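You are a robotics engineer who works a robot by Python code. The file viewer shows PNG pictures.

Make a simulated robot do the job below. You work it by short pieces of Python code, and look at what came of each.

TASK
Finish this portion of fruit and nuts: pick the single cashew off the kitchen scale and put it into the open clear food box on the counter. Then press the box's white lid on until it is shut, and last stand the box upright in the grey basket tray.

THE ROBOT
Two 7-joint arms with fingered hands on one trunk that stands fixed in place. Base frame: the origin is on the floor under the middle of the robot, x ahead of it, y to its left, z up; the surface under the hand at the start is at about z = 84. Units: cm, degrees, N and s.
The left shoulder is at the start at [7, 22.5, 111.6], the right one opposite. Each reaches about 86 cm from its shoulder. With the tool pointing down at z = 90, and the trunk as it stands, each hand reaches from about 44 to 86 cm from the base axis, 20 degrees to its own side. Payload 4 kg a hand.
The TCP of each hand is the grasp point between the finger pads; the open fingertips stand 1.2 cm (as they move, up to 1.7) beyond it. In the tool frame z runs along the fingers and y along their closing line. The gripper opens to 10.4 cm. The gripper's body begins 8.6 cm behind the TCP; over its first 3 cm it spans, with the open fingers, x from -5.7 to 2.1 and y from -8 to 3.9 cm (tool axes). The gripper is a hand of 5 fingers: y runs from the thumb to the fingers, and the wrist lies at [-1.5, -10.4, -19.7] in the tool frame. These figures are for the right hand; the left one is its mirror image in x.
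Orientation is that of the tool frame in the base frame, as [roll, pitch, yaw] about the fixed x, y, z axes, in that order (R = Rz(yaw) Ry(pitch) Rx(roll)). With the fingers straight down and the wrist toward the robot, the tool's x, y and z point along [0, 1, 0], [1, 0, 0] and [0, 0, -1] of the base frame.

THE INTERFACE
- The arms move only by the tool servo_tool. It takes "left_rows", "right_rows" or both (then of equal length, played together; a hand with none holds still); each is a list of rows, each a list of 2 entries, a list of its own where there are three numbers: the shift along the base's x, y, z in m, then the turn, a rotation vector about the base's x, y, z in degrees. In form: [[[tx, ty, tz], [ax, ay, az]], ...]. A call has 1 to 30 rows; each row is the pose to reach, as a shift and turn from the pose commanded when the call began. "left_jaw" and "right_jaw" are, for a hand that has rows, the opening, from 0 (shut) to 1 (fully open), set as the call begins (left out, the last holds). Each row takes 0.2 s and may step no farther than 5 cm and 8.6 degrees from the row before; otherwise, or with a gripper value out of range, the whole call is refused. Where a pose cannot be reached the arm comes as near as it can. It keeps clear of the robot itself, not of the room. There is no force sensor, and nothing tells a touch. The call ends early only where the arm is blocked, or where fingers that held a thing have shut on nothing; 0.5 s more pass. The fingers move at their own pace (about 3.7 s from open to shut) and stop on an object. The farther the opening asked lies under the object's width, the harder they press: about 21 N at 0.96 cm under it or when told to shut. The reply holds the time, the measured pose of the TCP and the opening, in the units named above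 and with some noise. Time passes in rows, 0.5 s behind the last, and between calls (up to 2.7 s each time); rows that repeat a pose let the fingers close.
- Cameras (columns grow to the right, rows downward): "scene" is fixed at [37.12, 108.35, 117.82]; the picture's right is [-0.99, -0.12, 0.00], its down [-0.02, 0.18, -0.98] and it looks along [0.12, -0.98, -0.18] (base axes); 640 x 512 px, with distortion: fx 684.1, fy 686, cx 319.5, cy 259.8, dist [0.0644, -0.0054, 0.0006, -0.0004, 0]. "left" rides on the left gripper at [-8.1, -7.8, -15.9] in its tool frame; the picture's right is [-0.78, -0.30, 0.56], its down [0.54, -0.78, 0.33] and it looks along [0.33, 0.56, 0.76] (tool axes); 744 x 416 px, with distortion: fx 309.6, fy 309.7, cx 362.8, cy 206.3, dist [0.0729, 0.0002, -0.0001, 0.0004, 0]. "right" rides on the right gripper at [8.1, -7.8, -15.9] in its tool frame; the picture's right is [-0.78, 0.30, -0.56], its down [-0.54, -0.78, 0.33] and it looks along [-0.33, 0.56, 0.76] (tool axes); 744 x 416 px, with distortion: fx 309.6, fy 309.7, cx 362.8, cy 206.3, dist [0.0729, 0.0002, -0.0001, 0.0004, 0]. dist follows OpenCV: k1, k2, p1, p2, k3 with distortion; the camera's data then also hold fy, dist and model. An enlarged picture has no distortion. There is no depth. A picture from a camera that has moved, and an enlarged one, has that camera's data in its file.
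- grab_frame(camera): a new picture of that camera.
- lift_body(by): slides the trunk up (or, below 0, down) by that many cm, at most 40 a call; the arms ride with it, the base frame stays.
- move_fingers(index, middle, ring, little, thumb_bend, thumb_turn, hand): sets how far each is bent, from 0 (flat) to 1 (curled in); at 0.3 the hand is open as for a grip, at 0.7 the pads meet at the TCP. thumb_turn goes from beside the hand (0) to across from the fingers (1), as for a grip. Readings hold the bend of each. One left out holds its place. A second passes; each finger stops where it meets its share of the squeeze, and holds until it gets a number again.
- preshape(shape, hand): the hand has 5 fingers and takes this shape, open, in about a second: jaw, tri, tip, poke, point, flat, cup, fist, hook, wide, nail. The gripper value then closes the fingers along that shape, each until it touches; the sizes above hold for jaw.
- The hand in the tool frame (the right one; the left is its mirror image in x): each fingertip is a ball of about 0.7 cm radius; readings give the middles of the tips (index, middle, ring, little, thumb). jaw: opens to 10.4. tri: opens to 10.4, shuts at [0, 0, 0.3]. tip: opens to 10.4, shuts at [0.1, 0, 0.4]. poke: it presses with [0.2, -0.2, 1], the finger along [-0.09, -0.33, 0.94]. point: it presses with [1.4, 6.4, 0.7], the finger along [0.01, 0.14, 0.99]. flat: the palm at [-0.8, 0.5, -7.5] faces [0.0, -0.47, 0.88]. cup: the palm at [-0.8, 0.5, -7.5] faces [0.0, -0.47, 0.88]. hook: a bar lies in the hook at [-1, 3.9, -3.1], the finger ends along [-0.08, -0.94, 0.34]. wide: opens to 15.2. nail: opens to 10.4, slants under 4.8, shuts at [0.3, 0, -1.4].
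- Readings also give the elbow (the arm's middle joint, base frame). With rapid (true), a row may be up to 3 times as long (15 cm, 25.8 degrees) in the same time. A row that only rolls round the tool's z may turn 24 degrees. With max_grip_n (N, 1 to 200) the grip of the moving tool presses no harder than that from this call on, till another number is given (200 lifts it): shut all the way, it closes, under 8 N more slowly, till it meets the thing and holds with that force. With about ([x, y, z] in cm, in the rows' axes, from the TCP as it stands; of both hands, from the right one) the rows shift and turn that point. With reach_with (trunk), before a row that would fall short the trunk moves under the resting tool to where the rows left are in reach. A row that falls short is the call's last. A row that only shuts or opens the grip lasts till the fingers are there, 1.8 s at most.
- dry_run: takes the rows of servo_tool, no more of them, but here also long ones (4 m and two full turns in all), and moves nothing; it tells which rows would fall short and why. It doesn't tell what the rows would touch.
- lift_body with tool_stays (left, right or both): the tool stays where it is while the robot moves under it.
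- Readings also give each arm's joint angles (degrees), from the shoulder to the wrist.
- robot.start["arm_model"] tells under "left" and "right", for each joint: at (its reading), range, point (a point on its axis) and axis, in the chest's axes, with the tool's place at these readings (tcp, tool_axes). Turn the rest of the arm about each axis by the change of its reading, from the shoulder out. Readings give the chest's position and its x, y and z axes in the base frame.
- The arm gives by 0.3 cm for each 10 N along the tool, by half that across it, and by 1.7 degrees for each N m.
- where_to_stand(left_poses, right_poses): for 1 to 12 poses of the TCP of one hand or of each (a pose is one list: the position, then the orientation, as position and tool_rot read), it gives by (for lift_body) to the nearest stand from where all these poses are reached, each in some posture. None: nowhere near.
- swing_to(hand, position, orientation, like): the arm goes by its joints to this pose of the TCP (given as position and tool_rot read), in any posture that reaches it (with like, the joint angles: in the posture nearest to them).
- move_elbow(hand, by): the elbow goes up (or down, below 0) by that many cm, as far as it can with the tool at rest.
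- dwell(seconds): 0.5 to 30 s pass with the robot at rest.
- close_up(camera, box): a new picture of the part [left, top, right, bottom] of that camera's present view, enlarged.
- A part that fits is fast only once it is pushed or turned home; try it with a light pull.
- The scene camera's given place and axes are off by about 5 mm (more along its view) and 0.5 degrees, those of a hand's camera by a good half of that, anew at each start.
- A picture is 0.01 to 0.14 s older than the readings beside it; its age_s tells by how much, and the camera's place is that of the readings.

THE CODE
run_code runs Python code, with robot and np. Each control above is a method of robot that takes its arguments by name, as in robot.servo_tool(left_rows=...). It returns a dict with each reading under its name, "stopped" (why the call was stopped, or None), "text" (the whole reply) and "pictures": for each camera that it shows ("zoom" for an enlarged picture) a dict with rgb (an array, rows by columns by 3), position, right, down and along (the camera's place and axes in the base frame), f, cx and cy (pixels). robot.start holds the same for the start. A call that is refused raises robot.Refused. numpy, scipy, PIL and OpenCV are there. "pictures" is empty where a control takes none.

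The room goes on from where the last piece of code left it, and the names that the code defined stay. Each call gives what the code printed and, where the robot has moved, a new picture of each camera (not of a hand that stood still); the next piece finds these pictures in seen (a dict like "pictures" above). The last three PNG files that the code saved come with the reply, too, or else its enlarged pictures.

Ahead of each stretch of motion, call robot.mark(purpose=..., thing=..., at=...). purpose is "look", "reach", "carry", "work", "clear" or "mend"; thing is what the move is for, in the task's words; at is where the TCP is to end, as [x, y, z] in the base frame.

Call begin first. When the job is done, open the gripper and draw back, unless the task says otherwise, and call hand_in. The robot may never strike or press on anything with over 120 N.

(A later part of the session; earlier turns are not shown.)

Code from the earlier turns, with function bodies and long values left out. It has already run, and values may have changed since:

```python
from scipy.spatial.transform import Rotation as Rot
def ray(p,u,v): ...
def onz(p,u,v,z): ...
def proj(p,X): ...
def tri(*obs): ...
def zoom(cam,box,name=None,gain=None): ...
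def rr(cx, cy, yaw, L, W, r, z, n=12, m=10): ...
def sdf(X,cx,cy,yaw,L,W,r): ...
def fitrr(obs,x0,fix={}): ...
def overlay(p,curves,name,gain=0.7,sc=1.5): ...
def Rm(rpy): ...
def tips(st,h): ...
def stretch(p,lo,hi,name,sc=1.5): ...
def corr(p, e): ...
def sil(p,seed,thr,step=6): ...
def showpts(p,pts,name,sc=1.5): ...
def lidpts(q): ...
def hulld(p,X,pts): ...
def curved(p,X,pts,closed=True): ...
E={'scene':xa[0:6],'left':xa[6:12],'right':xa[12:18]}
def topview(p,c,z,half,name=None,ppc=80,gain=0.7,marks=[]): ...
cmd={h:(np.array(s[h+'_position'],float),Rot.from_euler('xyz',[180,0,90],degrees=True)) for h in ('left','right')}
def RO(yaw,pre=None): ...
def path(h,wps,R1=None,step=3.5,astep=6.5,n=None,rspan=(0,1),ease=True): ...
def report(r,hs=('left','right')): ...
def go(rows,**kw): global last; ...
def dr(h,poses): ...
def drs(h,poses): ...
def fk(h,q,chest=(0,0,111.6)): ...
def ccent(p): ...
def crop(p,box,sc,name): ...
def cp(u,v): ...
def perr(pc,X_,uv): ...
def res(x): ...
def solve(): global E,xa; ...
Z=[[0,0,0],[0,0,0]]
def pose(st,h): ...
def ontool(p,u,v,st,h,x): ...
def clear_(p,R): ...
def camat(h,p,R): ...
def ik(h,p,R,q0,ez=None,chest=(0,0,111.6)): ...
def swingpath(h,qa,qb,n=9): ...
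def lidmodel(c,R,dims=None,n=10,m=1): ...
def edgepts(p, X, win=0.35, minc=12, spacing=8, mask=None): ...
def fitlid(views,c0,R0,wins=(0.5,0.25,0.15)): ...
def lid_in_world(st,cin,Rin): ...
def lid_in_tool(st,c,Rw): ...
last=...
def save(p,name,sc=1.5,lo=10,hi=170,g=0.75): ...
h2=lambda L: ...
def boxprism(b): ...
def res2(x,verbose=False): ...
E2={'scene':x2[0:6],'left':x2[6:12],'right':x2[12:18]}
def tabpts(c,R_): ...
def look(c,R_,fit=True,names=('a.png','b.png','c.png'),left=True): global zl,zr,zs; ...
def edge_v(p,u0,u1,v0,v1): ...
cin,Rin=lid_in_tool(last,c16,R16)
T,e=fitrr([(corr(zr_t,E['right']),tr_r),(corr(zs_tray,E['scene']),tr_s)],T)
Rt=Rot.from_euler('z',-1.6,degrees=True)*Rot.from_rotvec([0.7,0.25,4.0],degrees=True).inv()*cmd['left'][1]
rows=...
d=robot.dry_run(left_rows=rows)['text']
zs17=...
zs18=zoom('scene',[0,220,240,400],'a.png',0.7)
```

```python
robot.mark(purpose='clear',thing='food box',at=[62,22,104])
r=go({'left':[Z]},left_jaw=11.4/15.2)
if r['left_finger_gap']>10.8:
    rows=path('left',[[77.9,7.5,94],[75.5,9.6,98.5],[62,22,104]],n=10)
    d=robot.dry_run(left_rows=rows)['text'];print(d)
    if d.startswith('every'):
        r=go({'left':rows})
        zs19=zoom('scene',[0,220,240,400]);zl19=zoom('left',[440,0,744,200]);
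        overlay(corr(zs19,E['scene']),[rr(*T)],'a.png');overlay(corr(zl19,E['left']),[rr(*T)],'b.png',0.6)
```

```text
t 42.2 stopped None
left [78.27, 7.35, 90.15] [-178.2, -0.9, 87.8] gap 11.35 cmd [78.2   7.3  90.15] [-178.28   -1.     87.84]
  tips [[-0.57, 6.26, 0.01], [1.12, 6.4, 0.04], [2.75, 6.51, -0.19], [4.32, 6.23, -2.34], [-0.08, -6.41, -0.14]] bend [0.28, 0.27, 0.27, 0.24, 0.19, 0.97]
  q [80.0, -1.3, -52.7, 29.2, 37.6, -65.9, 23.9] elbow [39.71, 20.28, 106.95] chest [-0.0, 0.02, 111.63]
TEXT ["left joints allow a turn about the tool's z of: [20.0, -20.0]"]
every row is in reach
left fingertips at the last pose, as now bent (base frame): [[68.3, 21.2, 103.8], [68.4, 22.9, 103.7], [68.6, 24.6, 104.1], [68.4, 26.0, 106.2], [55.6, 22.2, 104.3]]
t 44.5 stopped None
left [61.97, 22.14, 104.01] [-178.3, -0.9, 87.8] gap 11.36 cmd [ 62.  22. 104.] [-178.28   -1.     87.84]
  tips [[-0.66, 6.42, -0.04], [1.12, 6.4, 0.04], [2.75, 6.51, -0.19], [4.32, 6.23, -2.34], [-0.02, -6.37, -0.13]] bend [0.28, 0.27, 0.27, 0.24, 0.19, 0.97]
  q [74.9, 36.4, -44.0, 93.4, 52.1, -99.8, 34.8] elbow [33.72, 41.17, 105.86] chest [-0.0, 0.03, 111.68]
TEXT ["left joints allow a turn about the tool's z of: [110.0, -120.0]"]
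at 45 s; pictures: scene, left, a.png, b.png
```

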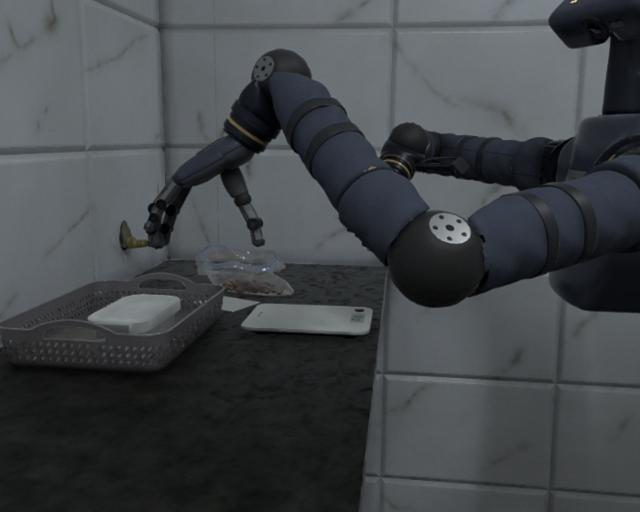

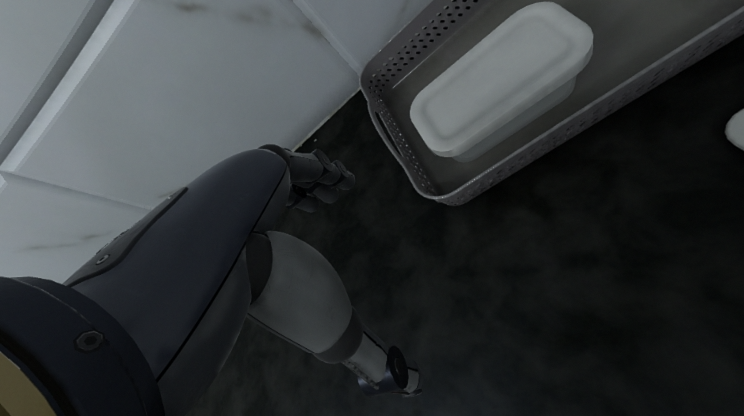

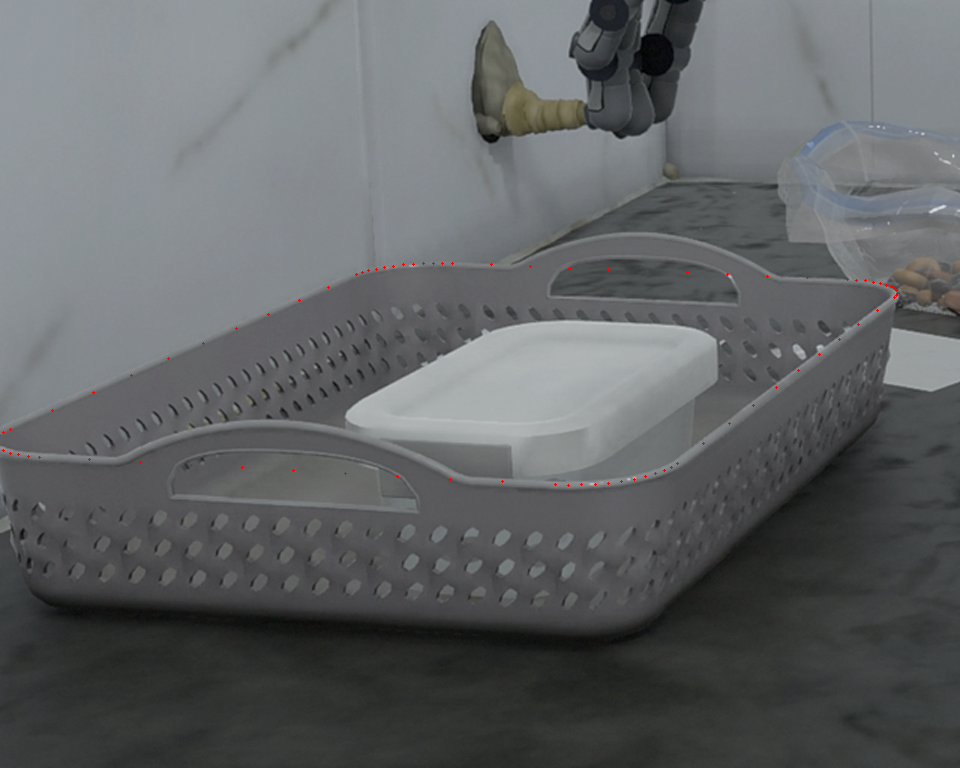

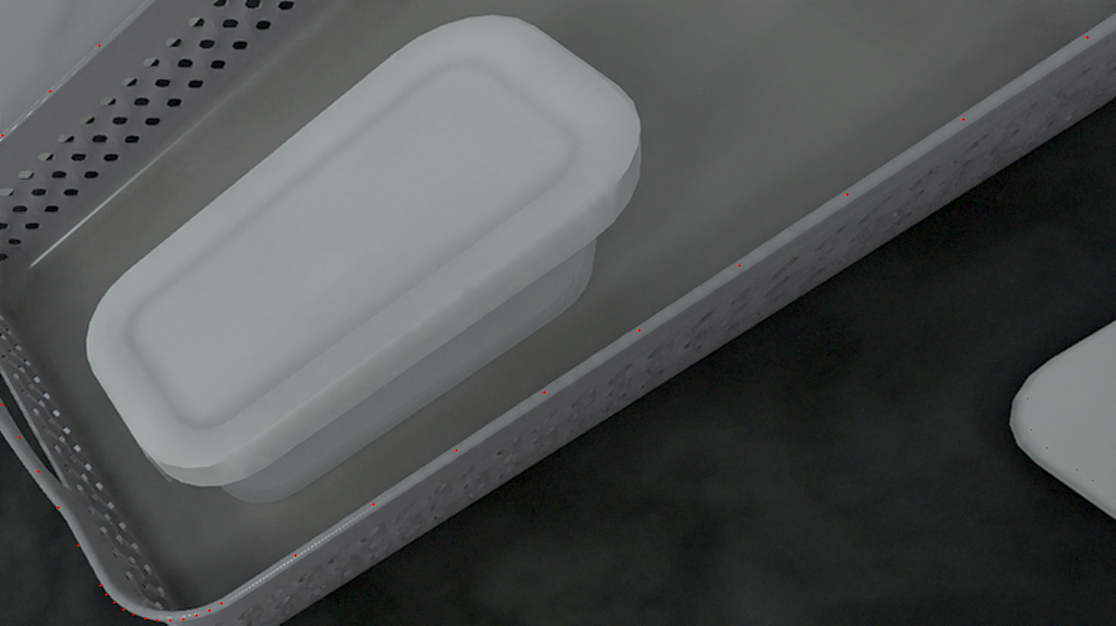

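```python
c,R_=fitlid([(corr(zs19,E['scene']),[]),(corr(zl19,E['left']),[])],[77.95,7.5,89.4],Rot.from_euler('z',-1.6,degrees=True))
zoom('scene',[180,230,400,406],'a.png',0.7);
```

```text
lid [77.8   7.43 89.43] [-0.11  1.01 -2.07] med res 0.006 [24, 123]
at 45 s; pictures: a.png
```

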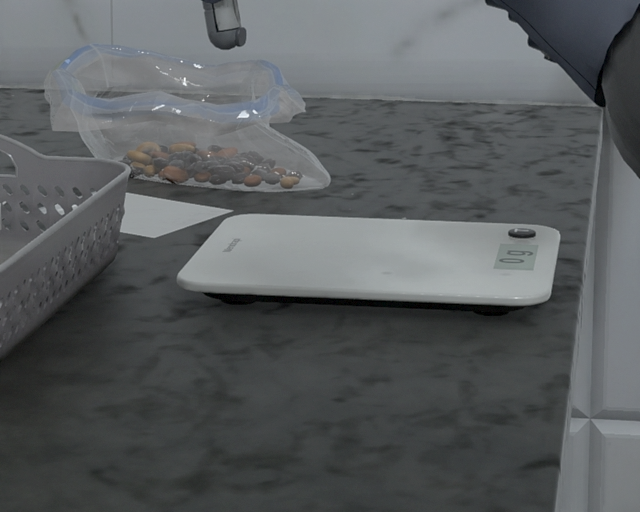

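Request:
hand_in()

```text
Handed in.
```

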